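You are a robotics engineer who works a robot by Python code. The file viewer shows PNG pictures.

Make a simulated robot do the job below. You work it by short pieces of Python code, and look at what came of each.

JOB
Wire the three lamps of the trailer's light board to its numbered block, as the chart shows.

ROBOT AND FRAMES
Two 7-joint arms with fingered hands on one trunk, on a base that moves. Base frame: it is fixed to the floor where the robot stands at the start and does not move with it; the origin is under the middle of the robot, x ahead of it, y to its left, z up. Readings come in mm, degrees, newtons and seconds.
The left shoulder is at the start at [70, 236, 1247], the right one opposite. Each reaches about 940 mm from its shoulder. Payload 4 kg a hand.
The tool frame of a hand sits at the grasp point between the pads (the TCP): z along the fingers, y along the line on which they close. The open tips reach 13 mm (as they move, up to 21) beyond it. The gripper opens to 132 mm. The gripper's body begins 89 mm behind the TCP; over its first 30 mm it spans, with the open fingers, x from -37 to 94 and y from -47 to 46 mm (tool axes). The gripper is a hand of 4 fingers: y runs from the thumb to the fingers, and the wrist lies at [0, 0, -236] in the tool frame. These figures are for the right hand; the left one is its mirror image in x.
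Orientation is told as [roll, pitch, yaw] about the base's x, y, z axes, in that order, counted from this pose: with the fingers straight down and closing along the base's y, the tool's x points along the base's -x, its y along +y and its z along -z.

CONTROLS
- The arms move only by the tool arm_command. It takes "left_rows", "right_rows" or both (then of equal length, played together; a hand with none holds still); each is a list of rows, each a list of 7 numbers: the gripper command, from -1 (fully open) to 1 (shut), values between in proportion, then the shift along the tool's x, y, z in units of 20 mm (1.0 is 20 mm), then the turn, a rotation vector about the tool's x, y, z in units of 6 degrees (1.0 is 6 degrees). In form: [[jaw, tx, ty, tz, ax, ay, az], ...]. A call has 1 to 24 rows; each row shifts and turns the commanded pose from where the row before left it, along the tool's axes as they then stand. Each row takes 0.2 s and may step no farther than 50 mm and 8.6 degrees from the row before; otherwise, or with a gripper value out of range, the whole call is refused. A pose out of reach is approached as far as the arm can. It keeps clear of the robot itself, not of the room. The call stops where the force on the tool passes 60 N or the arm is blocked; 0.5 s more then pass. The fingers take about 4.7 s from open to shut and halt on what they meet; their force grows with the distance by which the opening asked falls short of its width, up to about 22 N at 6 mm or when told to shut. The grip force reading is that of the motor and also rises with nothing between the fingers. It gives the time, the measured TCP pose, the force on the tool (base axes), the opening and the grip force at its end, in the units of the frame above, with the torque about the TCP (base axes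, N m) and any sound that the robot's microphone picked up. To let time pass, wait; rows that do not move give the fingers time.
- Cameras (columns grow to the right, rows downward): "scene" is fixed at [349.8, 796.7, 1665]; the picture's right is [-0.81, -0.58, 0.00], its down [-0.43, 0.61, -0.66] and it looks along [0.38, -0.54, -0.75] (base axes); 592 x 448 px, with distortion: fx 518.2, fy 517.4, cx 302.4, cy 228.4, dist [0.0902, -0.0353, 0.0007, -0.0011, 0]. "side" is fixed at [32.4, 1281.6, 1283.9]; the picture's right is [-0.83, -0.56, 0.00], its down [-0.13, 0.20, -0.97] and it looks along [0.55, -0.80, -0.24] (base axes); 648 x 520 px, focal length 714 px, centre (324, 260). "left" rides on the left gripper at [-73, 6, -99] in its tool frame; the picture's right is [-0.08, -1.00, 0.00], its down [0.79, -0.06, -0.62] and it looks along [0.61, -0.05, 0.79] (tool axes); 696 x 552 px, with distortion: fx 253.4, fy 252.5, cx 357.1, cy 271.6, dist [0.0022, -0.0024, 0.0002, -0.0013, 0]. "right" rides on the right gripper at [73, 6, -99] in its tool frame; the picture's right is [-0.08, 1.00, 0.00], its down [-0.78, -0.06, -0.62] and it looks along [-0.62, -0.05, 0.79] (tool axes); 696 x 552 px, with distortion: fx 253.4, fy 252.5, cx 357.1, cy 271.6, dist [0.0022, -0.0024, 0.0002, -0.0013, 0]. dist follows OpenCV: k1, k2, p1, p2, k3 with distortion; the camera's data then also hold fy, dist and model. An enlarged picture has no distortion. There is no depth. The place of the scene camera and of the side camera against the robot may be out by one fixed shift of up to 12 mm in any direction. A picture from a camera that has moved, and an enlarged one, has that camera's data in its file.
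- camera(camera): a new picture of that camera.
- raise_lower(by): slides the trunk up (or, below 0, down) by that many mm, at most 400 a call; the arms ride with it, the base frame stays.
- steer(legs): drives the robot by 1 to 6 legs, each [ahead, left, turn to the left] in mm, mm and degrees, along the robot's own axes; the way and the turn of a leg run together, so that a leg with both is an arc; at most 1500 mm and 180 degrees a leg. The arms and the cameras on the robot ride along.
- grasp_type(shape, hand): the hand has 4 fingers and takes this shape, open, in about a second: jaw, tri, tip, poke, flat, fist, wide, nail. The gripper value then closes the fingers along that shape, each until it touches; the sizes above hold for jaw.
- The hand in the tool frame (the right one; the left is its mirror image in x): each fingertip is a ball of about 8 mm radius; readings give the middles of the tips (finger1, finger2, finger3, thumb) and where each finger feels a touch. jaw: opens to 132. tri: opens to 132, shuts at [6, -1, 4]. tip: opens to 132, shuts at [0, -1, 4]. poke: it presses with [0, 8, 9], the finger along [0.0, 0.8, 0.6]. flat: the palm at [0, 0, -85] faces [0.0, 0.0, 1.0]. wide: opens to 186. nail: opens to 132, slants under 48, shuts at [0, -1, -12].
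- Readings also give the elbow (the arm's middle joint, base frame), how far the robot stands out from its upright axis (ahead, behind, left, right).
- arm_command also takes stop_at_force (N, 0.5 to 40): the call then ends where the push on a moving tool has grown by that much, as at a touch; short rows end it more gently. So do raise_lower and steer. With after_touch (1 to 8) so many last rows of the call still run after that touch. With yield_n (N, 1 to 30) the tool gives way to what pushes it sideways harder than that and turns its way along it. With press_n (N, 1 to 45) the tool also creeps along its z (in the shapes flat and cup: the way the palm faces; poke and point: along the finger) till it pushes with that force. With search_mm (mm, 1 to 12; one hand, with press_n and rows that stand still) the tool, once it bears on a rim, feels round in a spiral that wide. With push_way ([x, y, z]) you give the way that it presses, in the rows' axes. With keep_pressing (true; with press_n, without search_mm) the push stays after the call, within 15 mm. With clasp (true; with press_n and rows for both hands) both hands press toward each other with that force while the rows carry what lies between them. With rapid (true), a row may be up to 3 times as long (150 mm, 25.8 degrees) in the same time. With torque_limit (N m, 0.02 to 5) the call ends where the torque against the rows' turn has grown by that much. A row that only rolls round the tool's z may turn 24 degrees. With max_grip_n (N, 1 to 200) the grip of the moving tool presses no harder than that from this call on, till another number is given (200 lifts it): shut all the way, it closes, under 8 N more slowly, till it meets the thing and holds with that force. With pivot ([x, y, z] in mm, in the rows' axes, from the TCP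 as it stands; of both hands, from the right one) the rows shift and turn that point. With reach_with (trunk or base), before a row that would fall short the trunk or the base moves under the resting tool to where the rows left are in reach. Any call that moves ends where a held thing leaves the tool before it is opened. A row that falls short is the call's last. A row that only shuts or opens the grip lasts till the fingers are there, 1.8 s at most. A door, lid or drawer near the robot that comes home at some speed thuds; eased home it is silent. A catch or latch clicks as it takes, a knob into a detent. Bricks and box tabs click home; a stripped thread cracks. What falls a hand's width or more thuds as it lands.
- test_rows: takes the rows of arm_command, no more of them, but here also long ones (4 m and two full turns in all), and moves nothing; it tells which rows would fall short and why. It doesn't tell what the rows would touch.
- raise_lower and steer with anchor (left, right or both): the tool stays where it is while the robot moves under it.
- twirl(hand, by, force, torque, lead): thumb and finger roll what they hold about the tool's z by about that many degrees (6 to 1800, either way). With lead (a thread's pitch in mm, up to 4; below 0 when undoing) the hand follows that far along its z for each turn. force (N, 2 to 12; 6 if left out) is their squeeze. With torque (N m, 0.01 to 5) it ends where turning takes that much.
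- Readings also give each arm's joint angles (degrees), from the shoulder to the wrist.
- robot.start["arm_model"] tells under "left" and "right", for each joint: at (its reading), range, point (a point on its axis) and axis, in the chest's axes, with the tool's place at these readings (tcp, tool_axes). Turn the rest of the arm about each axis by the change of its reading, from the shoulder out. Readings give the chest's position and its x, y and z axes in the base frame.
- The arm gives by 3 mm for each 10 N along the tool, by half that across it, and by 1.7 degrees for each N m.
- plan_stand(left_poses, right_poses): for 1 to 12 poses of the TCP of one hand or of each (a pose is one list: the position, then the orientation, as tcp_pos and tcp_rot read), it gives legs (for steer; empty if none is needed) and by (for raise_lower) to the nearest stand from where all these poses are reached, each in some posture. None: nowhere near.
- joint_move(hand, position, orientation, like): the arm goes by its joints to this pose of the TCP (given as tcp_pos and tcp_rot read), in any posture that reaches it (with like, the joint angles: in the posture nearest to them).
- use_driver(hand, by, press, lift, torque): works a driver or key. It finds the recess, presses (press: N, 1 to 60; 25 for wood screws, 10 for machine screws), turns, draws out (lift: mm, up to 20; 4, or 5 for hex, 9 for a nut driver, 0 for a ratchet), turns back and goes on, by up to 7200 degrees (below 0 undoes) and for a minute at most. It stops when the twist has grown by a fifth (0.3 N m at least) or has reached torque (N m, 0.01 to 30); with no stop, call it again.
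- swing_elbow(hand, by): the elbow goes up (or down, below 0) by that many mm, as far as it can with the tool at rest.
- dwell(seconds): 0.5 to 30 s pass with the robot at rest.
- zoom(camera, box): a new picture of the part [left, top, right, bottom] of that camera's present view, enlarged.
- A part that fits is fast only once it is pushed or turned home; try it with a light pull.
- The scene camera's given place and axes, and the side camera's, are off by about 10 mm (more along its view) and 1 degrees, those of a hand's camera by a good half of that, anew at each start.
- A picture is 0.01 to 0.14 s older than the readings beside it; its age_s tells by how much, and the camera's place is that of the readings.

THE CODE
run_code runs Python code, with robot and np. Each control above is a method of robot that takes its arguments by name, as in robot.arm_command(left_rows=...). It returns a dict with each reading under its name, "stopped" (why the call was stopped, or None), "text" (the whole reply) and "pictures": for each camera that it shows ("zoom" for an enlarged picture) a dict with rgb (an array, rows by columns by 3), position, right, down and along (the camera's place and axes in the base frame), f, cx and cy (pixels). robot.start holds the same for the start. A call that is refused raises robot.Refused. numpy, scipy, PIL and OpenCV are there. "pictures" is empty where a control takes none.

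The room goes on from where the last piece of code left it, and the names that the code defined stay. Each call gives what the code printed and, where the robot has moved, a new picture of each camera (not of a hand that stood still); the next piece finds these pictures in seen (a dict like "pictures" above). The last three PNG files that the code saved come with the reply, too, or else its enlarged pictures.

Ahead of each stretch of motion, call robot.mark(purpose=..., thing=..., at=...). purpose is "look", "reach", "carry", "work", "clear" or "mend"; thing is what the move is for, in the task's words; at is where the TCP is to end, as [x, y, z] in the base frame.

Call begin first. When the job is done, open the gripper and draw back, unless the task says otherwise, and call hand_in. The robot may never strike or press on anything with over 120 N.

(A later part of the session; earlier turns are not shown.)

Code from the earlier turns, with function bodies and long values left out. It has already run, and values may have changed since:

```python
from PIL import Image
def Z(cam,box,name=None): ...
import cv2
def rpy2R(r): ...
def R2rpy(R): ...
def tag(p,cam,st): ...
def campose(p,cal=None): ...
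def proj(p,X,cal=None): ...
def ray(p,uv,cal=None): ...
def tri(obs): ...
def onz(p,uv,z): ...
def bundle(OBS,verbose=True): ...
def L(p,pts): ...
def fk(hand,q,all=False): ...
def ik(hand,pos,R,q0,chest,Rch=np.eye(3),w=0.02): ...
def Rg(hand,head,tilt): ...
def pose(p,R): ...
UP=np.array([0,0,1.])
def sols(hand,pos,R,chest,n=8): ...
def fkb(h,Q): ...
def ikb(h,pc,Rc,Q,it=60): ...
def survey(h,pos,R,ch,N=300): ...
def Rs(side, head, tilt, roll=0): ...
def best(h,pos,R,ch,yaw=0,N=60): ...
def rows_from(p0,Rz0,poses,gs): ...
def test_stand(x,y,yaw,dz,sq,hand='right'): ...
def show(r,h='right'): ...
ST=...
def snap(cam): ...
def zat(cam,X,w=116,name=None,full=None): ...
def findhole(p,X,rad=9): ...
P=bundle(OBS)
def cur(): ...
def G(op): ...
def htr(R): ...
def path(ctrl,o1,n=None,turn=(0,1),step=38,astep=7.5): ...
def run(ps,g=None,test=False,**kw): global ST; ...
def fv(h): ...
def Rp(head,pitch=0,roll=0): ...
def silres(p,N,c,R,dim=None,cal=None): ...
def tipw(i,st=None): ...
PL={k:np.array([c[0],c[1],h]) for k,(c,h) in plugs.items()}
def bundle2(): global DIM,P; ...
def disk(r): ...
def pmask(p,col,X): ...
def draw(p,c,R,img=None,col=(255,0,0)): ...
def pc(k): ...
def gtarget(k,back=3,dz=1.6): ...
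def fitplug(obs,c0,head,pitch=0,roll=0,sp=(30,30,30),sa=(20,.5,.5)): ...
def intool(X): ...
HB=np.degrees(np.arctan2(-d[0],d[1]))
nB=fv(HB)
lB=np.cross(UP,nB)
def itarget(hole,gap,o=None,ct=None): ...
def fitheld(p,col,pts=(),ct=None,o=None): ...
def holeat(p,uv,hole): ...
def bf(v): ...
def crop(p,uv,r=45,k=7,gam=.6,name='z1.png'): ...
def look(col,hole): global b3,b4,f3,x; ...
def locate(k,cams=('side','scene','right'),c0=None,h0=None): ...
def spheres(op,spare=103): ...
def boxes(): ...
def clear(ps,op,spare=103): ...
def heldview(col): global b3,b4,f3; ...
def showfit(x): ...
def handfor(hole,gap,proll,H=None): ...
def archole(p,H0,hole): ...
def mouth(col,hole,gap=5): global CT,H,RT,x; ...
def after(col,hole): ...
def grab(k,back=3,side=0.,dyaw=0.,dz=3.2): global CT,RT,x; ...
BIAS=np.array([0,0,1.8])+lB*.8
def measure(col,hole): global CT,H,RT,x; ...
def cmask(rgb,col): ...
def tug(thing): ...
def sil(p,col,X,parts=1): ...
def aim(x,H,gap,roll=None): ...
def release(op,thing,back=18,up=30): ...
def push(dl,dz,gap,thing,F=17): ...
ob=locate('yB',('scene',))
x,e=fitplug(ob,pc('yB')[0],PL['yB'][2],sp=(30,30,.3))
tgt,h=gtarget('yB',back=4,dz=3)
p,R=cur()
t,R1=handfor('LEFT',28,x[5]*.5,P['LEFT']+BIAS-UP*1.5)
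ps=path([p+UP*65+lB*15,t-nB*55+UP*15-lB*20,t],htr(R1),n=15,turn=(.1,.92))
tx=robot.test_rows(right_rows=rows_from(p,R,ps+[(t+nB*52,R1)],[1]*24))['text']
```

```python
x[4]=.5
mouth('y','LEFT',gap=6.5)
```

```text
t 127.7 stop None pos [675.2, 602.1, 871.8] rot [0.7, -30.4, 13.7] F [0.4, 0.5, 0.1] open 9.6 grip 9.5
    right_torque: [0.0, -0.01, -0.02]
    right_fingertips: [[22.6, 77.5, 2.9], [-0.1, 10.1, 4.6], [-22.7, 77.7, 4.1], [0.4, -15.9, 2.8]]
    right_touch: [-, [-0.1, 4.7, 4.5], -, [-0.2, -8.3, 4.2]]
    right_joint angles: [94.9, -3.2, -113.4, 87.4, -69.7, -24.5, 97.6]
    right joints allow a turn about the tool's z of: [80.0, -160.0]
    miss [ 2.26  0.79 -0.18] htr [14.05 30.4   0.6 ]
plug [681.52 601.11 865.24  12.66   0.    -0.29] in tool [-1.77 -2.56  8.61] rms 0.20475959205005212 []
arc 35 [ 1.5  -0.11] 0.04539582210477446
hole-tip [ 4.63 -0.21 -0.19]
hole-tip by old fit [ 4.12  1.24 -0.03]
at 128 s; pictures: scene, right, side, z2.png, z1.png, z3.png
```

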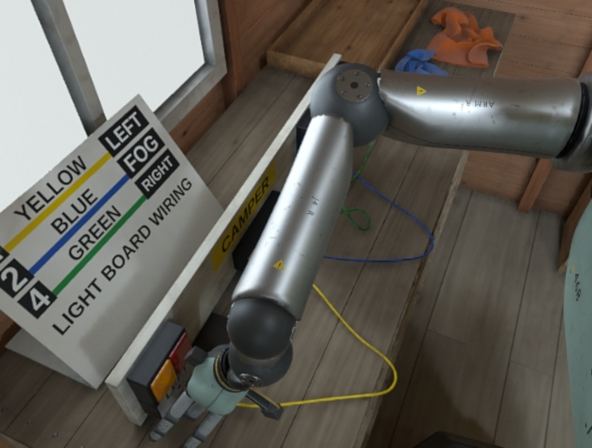

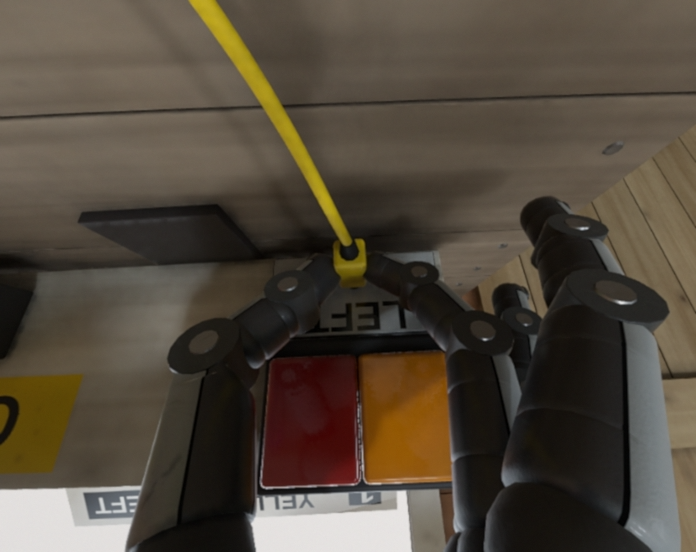

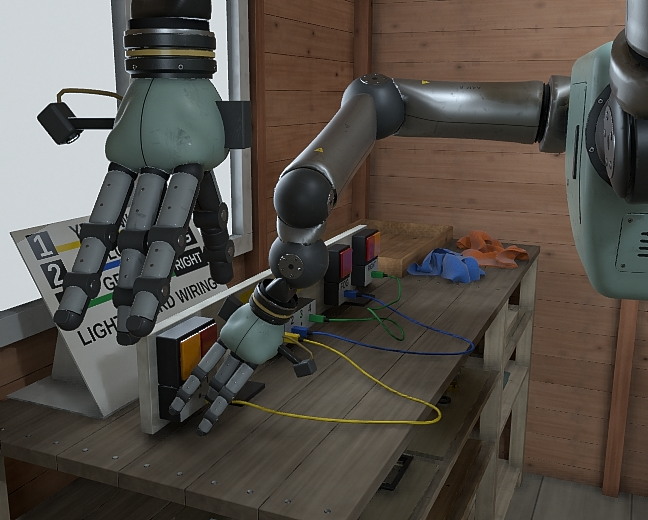

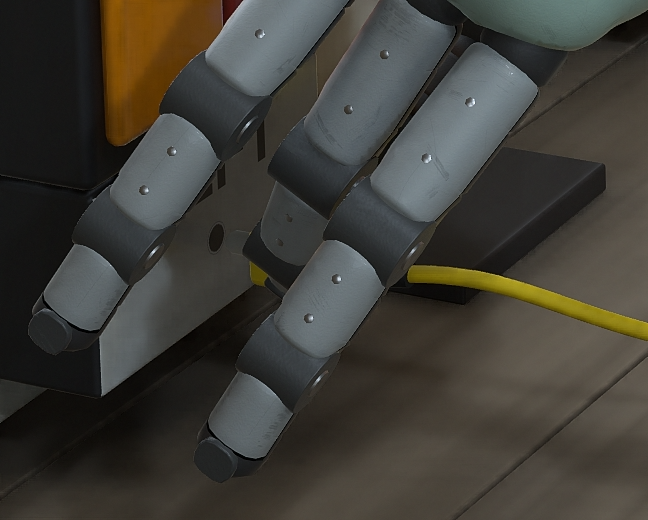

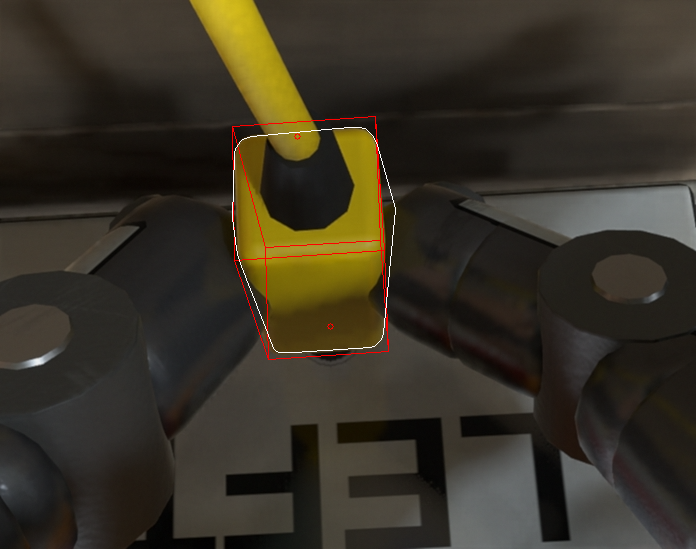

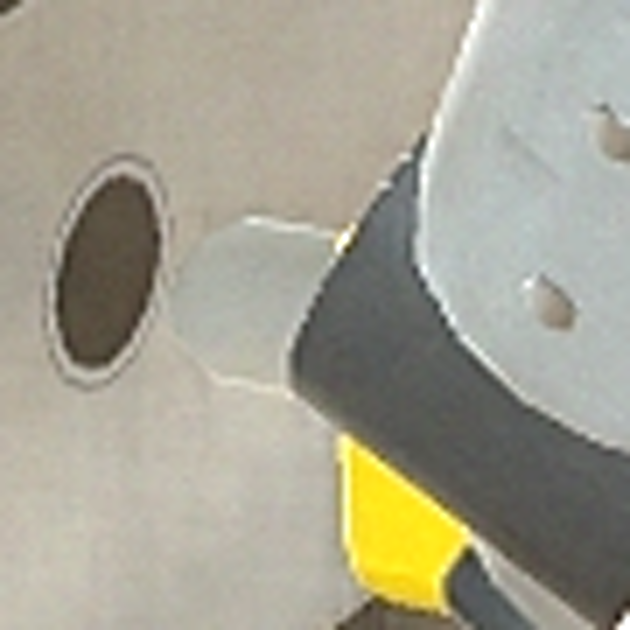

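```python
if push(.1,0.05,3.4,'yellow plug into the LEFT socket'): tug('the yellow plug in LEFT')
after('y','LEFT')
```

```text
t 131.0 stop None pos [688.0, 604.3, 872.3] rot [0.6, -29.8, 14.1] F [-16.3, -5.3, 1.7] open 10.2 grip 22.0
    right_torque: [-0.04, 0.05, -0.03]
    right_fingertips: [[22.6, 77.5, 2.9], [0.4, 9.9, 5.5], [-22.7, 77.7, 4.1], [-0.3, -15.0, 1.7]]
    right_touch: [-, [-0.1, 5.9, 3.9], -, [0.0, -7.8, 3.3]]
    right_joint angles: [94.5, -3.0, -113.4, 83.9, -68.0, -22.9, 93.5]
    right joints allow a turn about the tool's z of: [90.0, -150.0]
    heard: snap
    miss [-9.49 -2.58  0.45] htr [14.4  29.8   0.52]
t 132.5 stop None pos [686.5, 605.5, 872.8] rot [0.6, -30.4, 13.7] F [2.7, -0.9, -0.7] open 9.9 grip 22.5
    right_mean force: [1.82, -0.44, 0.32]
    right_torque: [0.02, 0.0, -0.02]
    right_fingertips: [[22.8, 76.8, 4.1], [0.4, 9.9, 5.5], [-22.7, 77.7, 4.1], [0.7, -14.9, 3.8]]
    right_touch: [-, [0.3, 5.3, 4.8], -, [0.4, -9.2, 3.3]]
    right_joint angles: [94.5, -3.1, -113.2, 85.0, -68.9, -24.0, 95.0]
    right joints allow a turn about the tool's z of: [90.0, -160.0]
    miss [9.68 3.55 0.5 ] htr [14.   30.4   0.52]
hole-tip [-7.64 -0.25 -1.73]
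at 132 s; pictures: scene, right, side, z1.png, z2.png, z3.png
```

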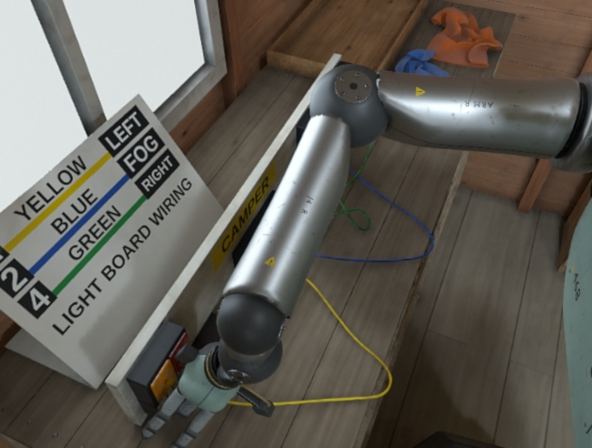

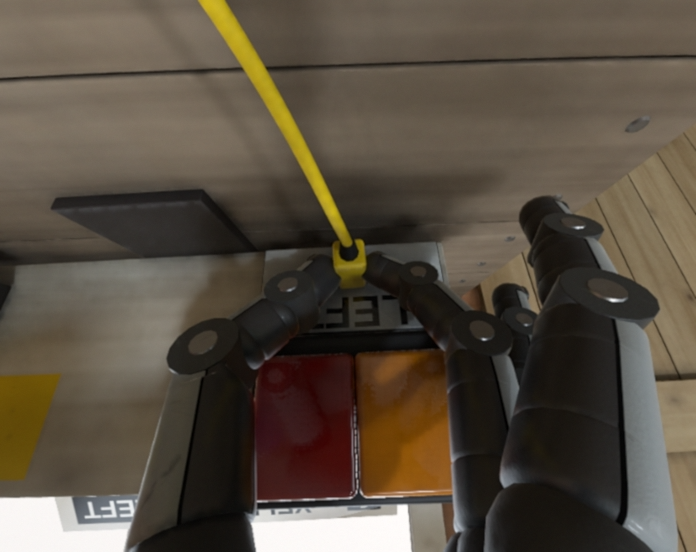

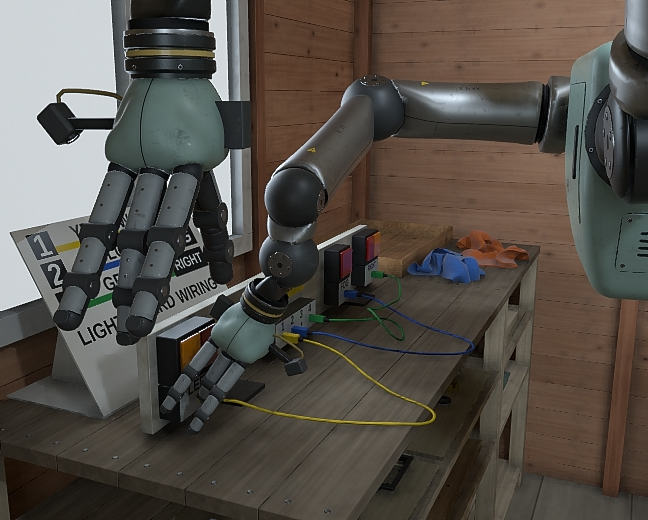

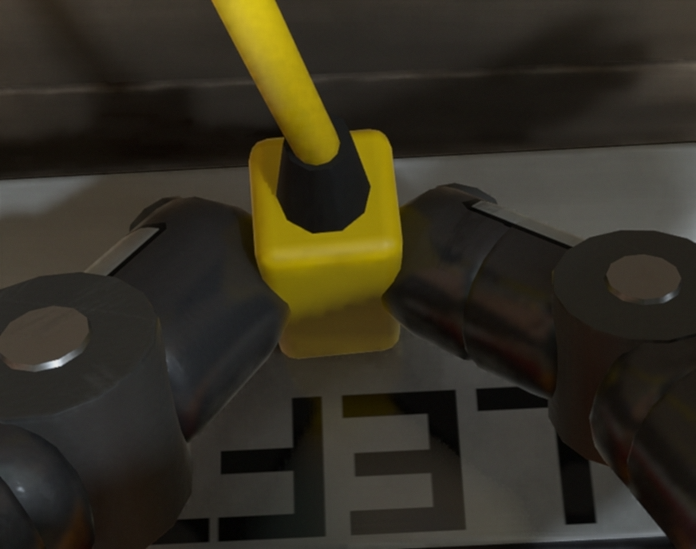

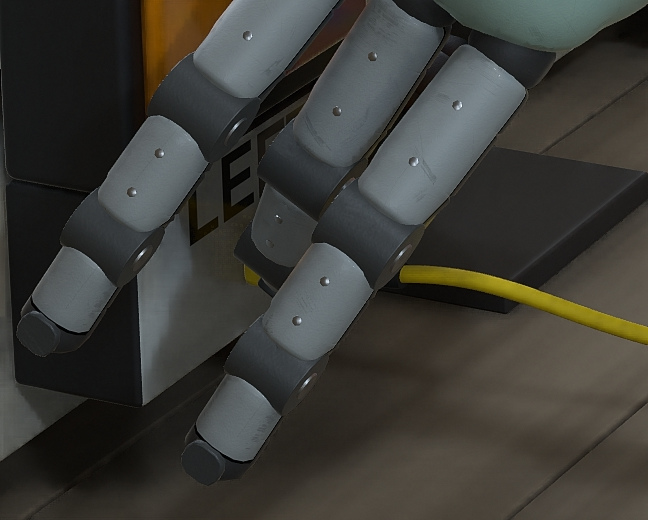

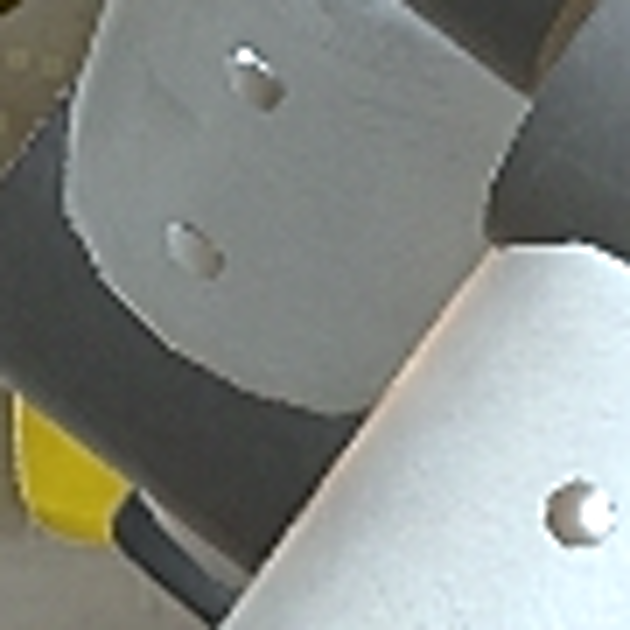

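```python
release(30,'yellow plug in LEFT')
p,R=cur(); e=np.array([560,470,1090.])
robot.mark(purpose='clear',thing='light board',at=list(map(float,e)))
ps=path([p-nB*45+UP*80-lB*20,e],(20,8,0),n=16); print(clear(ps,80))
run(ps,-1.,test=True)
a=zat('side',P['LEFT']-nB*15,108,'z1.png'); a=zat('side',P['h3']-nB*25,108,'z2.png'); a=zat('side',(P['FOG']+P['RIGHT'])/2-nB*25,108,'z3.png')
zz=zat('side',P['h3'],108); print('socket 3 shift',findhole(zz,P['h3']))
```

```text
t 134.2 stop None pos [667.2, 601.6, 901.3] rot [0.7, -30.3, 13.7] F [0.1, -0.3, 0.0] open 30.7 grip 0.0
    right_torque: [-0.02, 0.0, 0.0]
    right_fingertips: [[22.6, 100.1, -10.0], [0.5, 22.8, 5.0], [-23.3, 101.5, -11.0], [0.3, -24.4, 2.8]]
    right_joint angles: [97.8, -2.7, -110.8, 90.3, -73.1, -22.5, 99.8]
    right joints allow a turn about the tool's z of: [80.0, -180.0]
    miss [-2.75  0.31 -1.68] htr [14.05 30.3   0.6 ]
[28.6, 35.6, 45.2, 55.4, 66.0, 78.1, 92.2, 107.1, 121.6, 136.5, 151.6, 166.8, 182.0, 194.8, 203.4, 207.7]
t 137.8 stop None pos [560.6, 469.5, 1092.5] rot [-0.1, -7.9, 20.0] F [-0.6, -0.1, 0.0] open 131.7 grip 0.1
    right_torque: [0.0, -0.02, 0.04]
    right_fingertips: [[22.8, 102.1, -11.9], [-0.1, 74.2, 4.9], [-23.1, 102.6, -11.8], [0.6, -75.7, 3.5]]
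    right_joint angles: [131.4, 16.9, -105.6, 119.1, -69.5, 25.1, 102.6]
    right joints allow a turn about the tool's z of: [70.0, -280.0]
    miss [ 0.6 -0.5  2.5] htr [19.99  7.9  -0.1 ]
socket 3 shift (array([320.71, 258.61]), array([-0.24, -0.14]), array([2.58, 6.56]))
at 138 s; pictures: scene, right, side, z1.png, z2.png, z3.png
```

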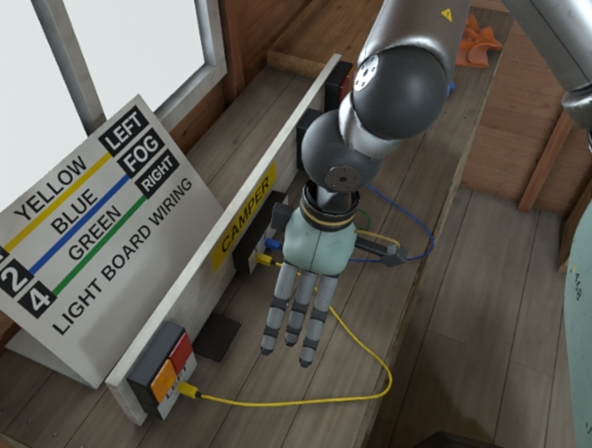

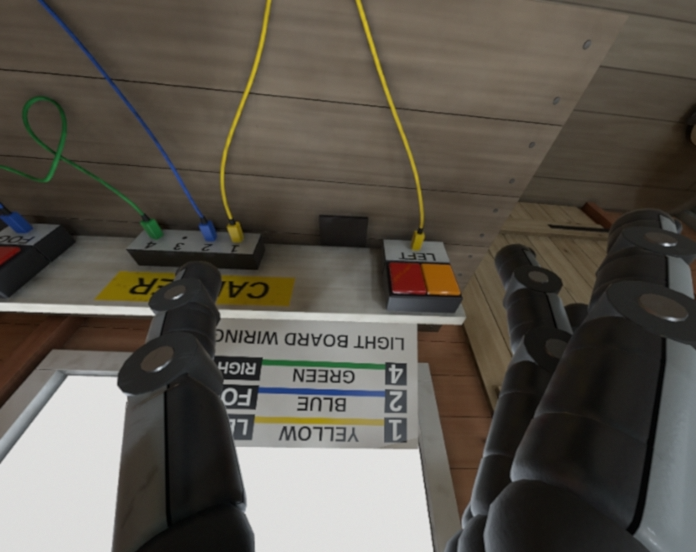

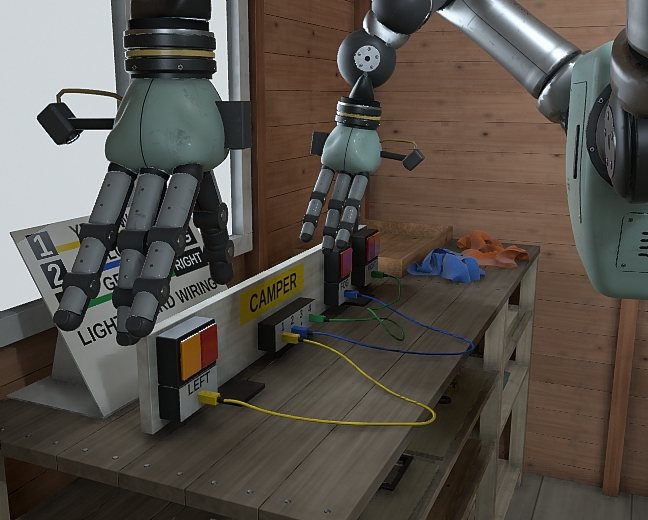

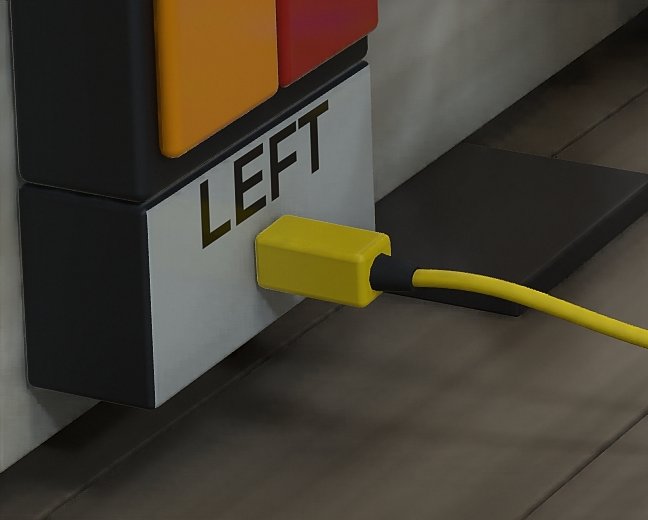

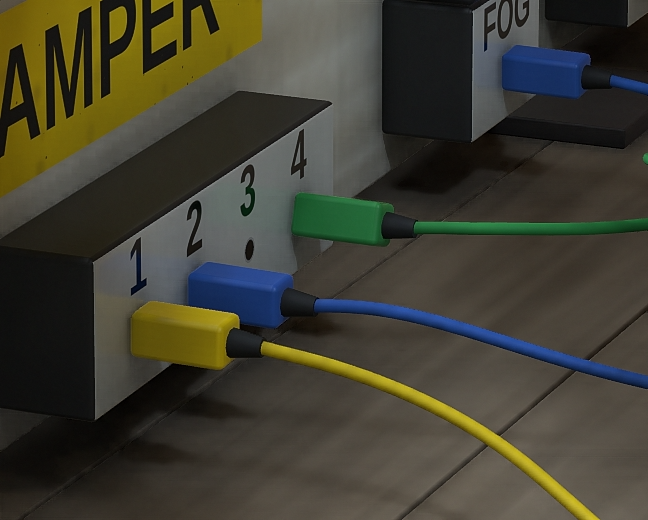

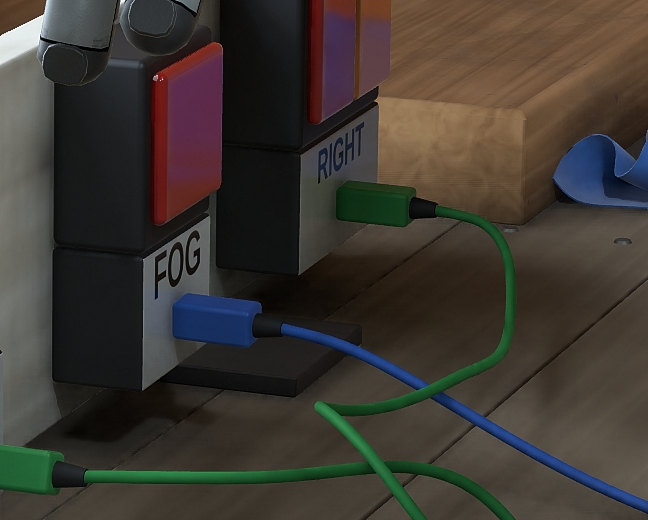

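```python
tiles=[]
for k,ro in(('LEFT',0),('h1',0),('h2',1),('h4',19),('FOG',0),('RIGHT',0)):
    c=P[k]-15*nB; z=zat('side',c,108); im=draw(z,c,Rp(HB,0,ro)); u,v=proj(z,c).astype(int)
    tiles.append(cv2.resize(im[v-65:v+65,u-85:u+85],None,fx=2,fy=2,interpolation=cv2.INTER_CUBIC))
Image.fromarray(np.vstack([np.hstack(tiles[:3]),np.hstack(tiles[3:])])).save('z1.png')
```

```text
at 138 s; pictures: z1.png
```

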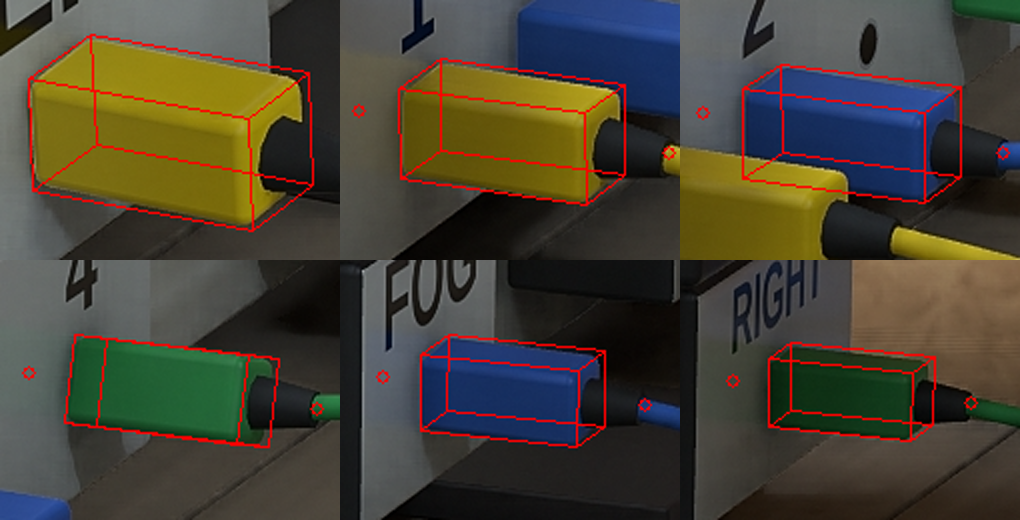

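Request:
hand_in()

```text
Handed in.
```

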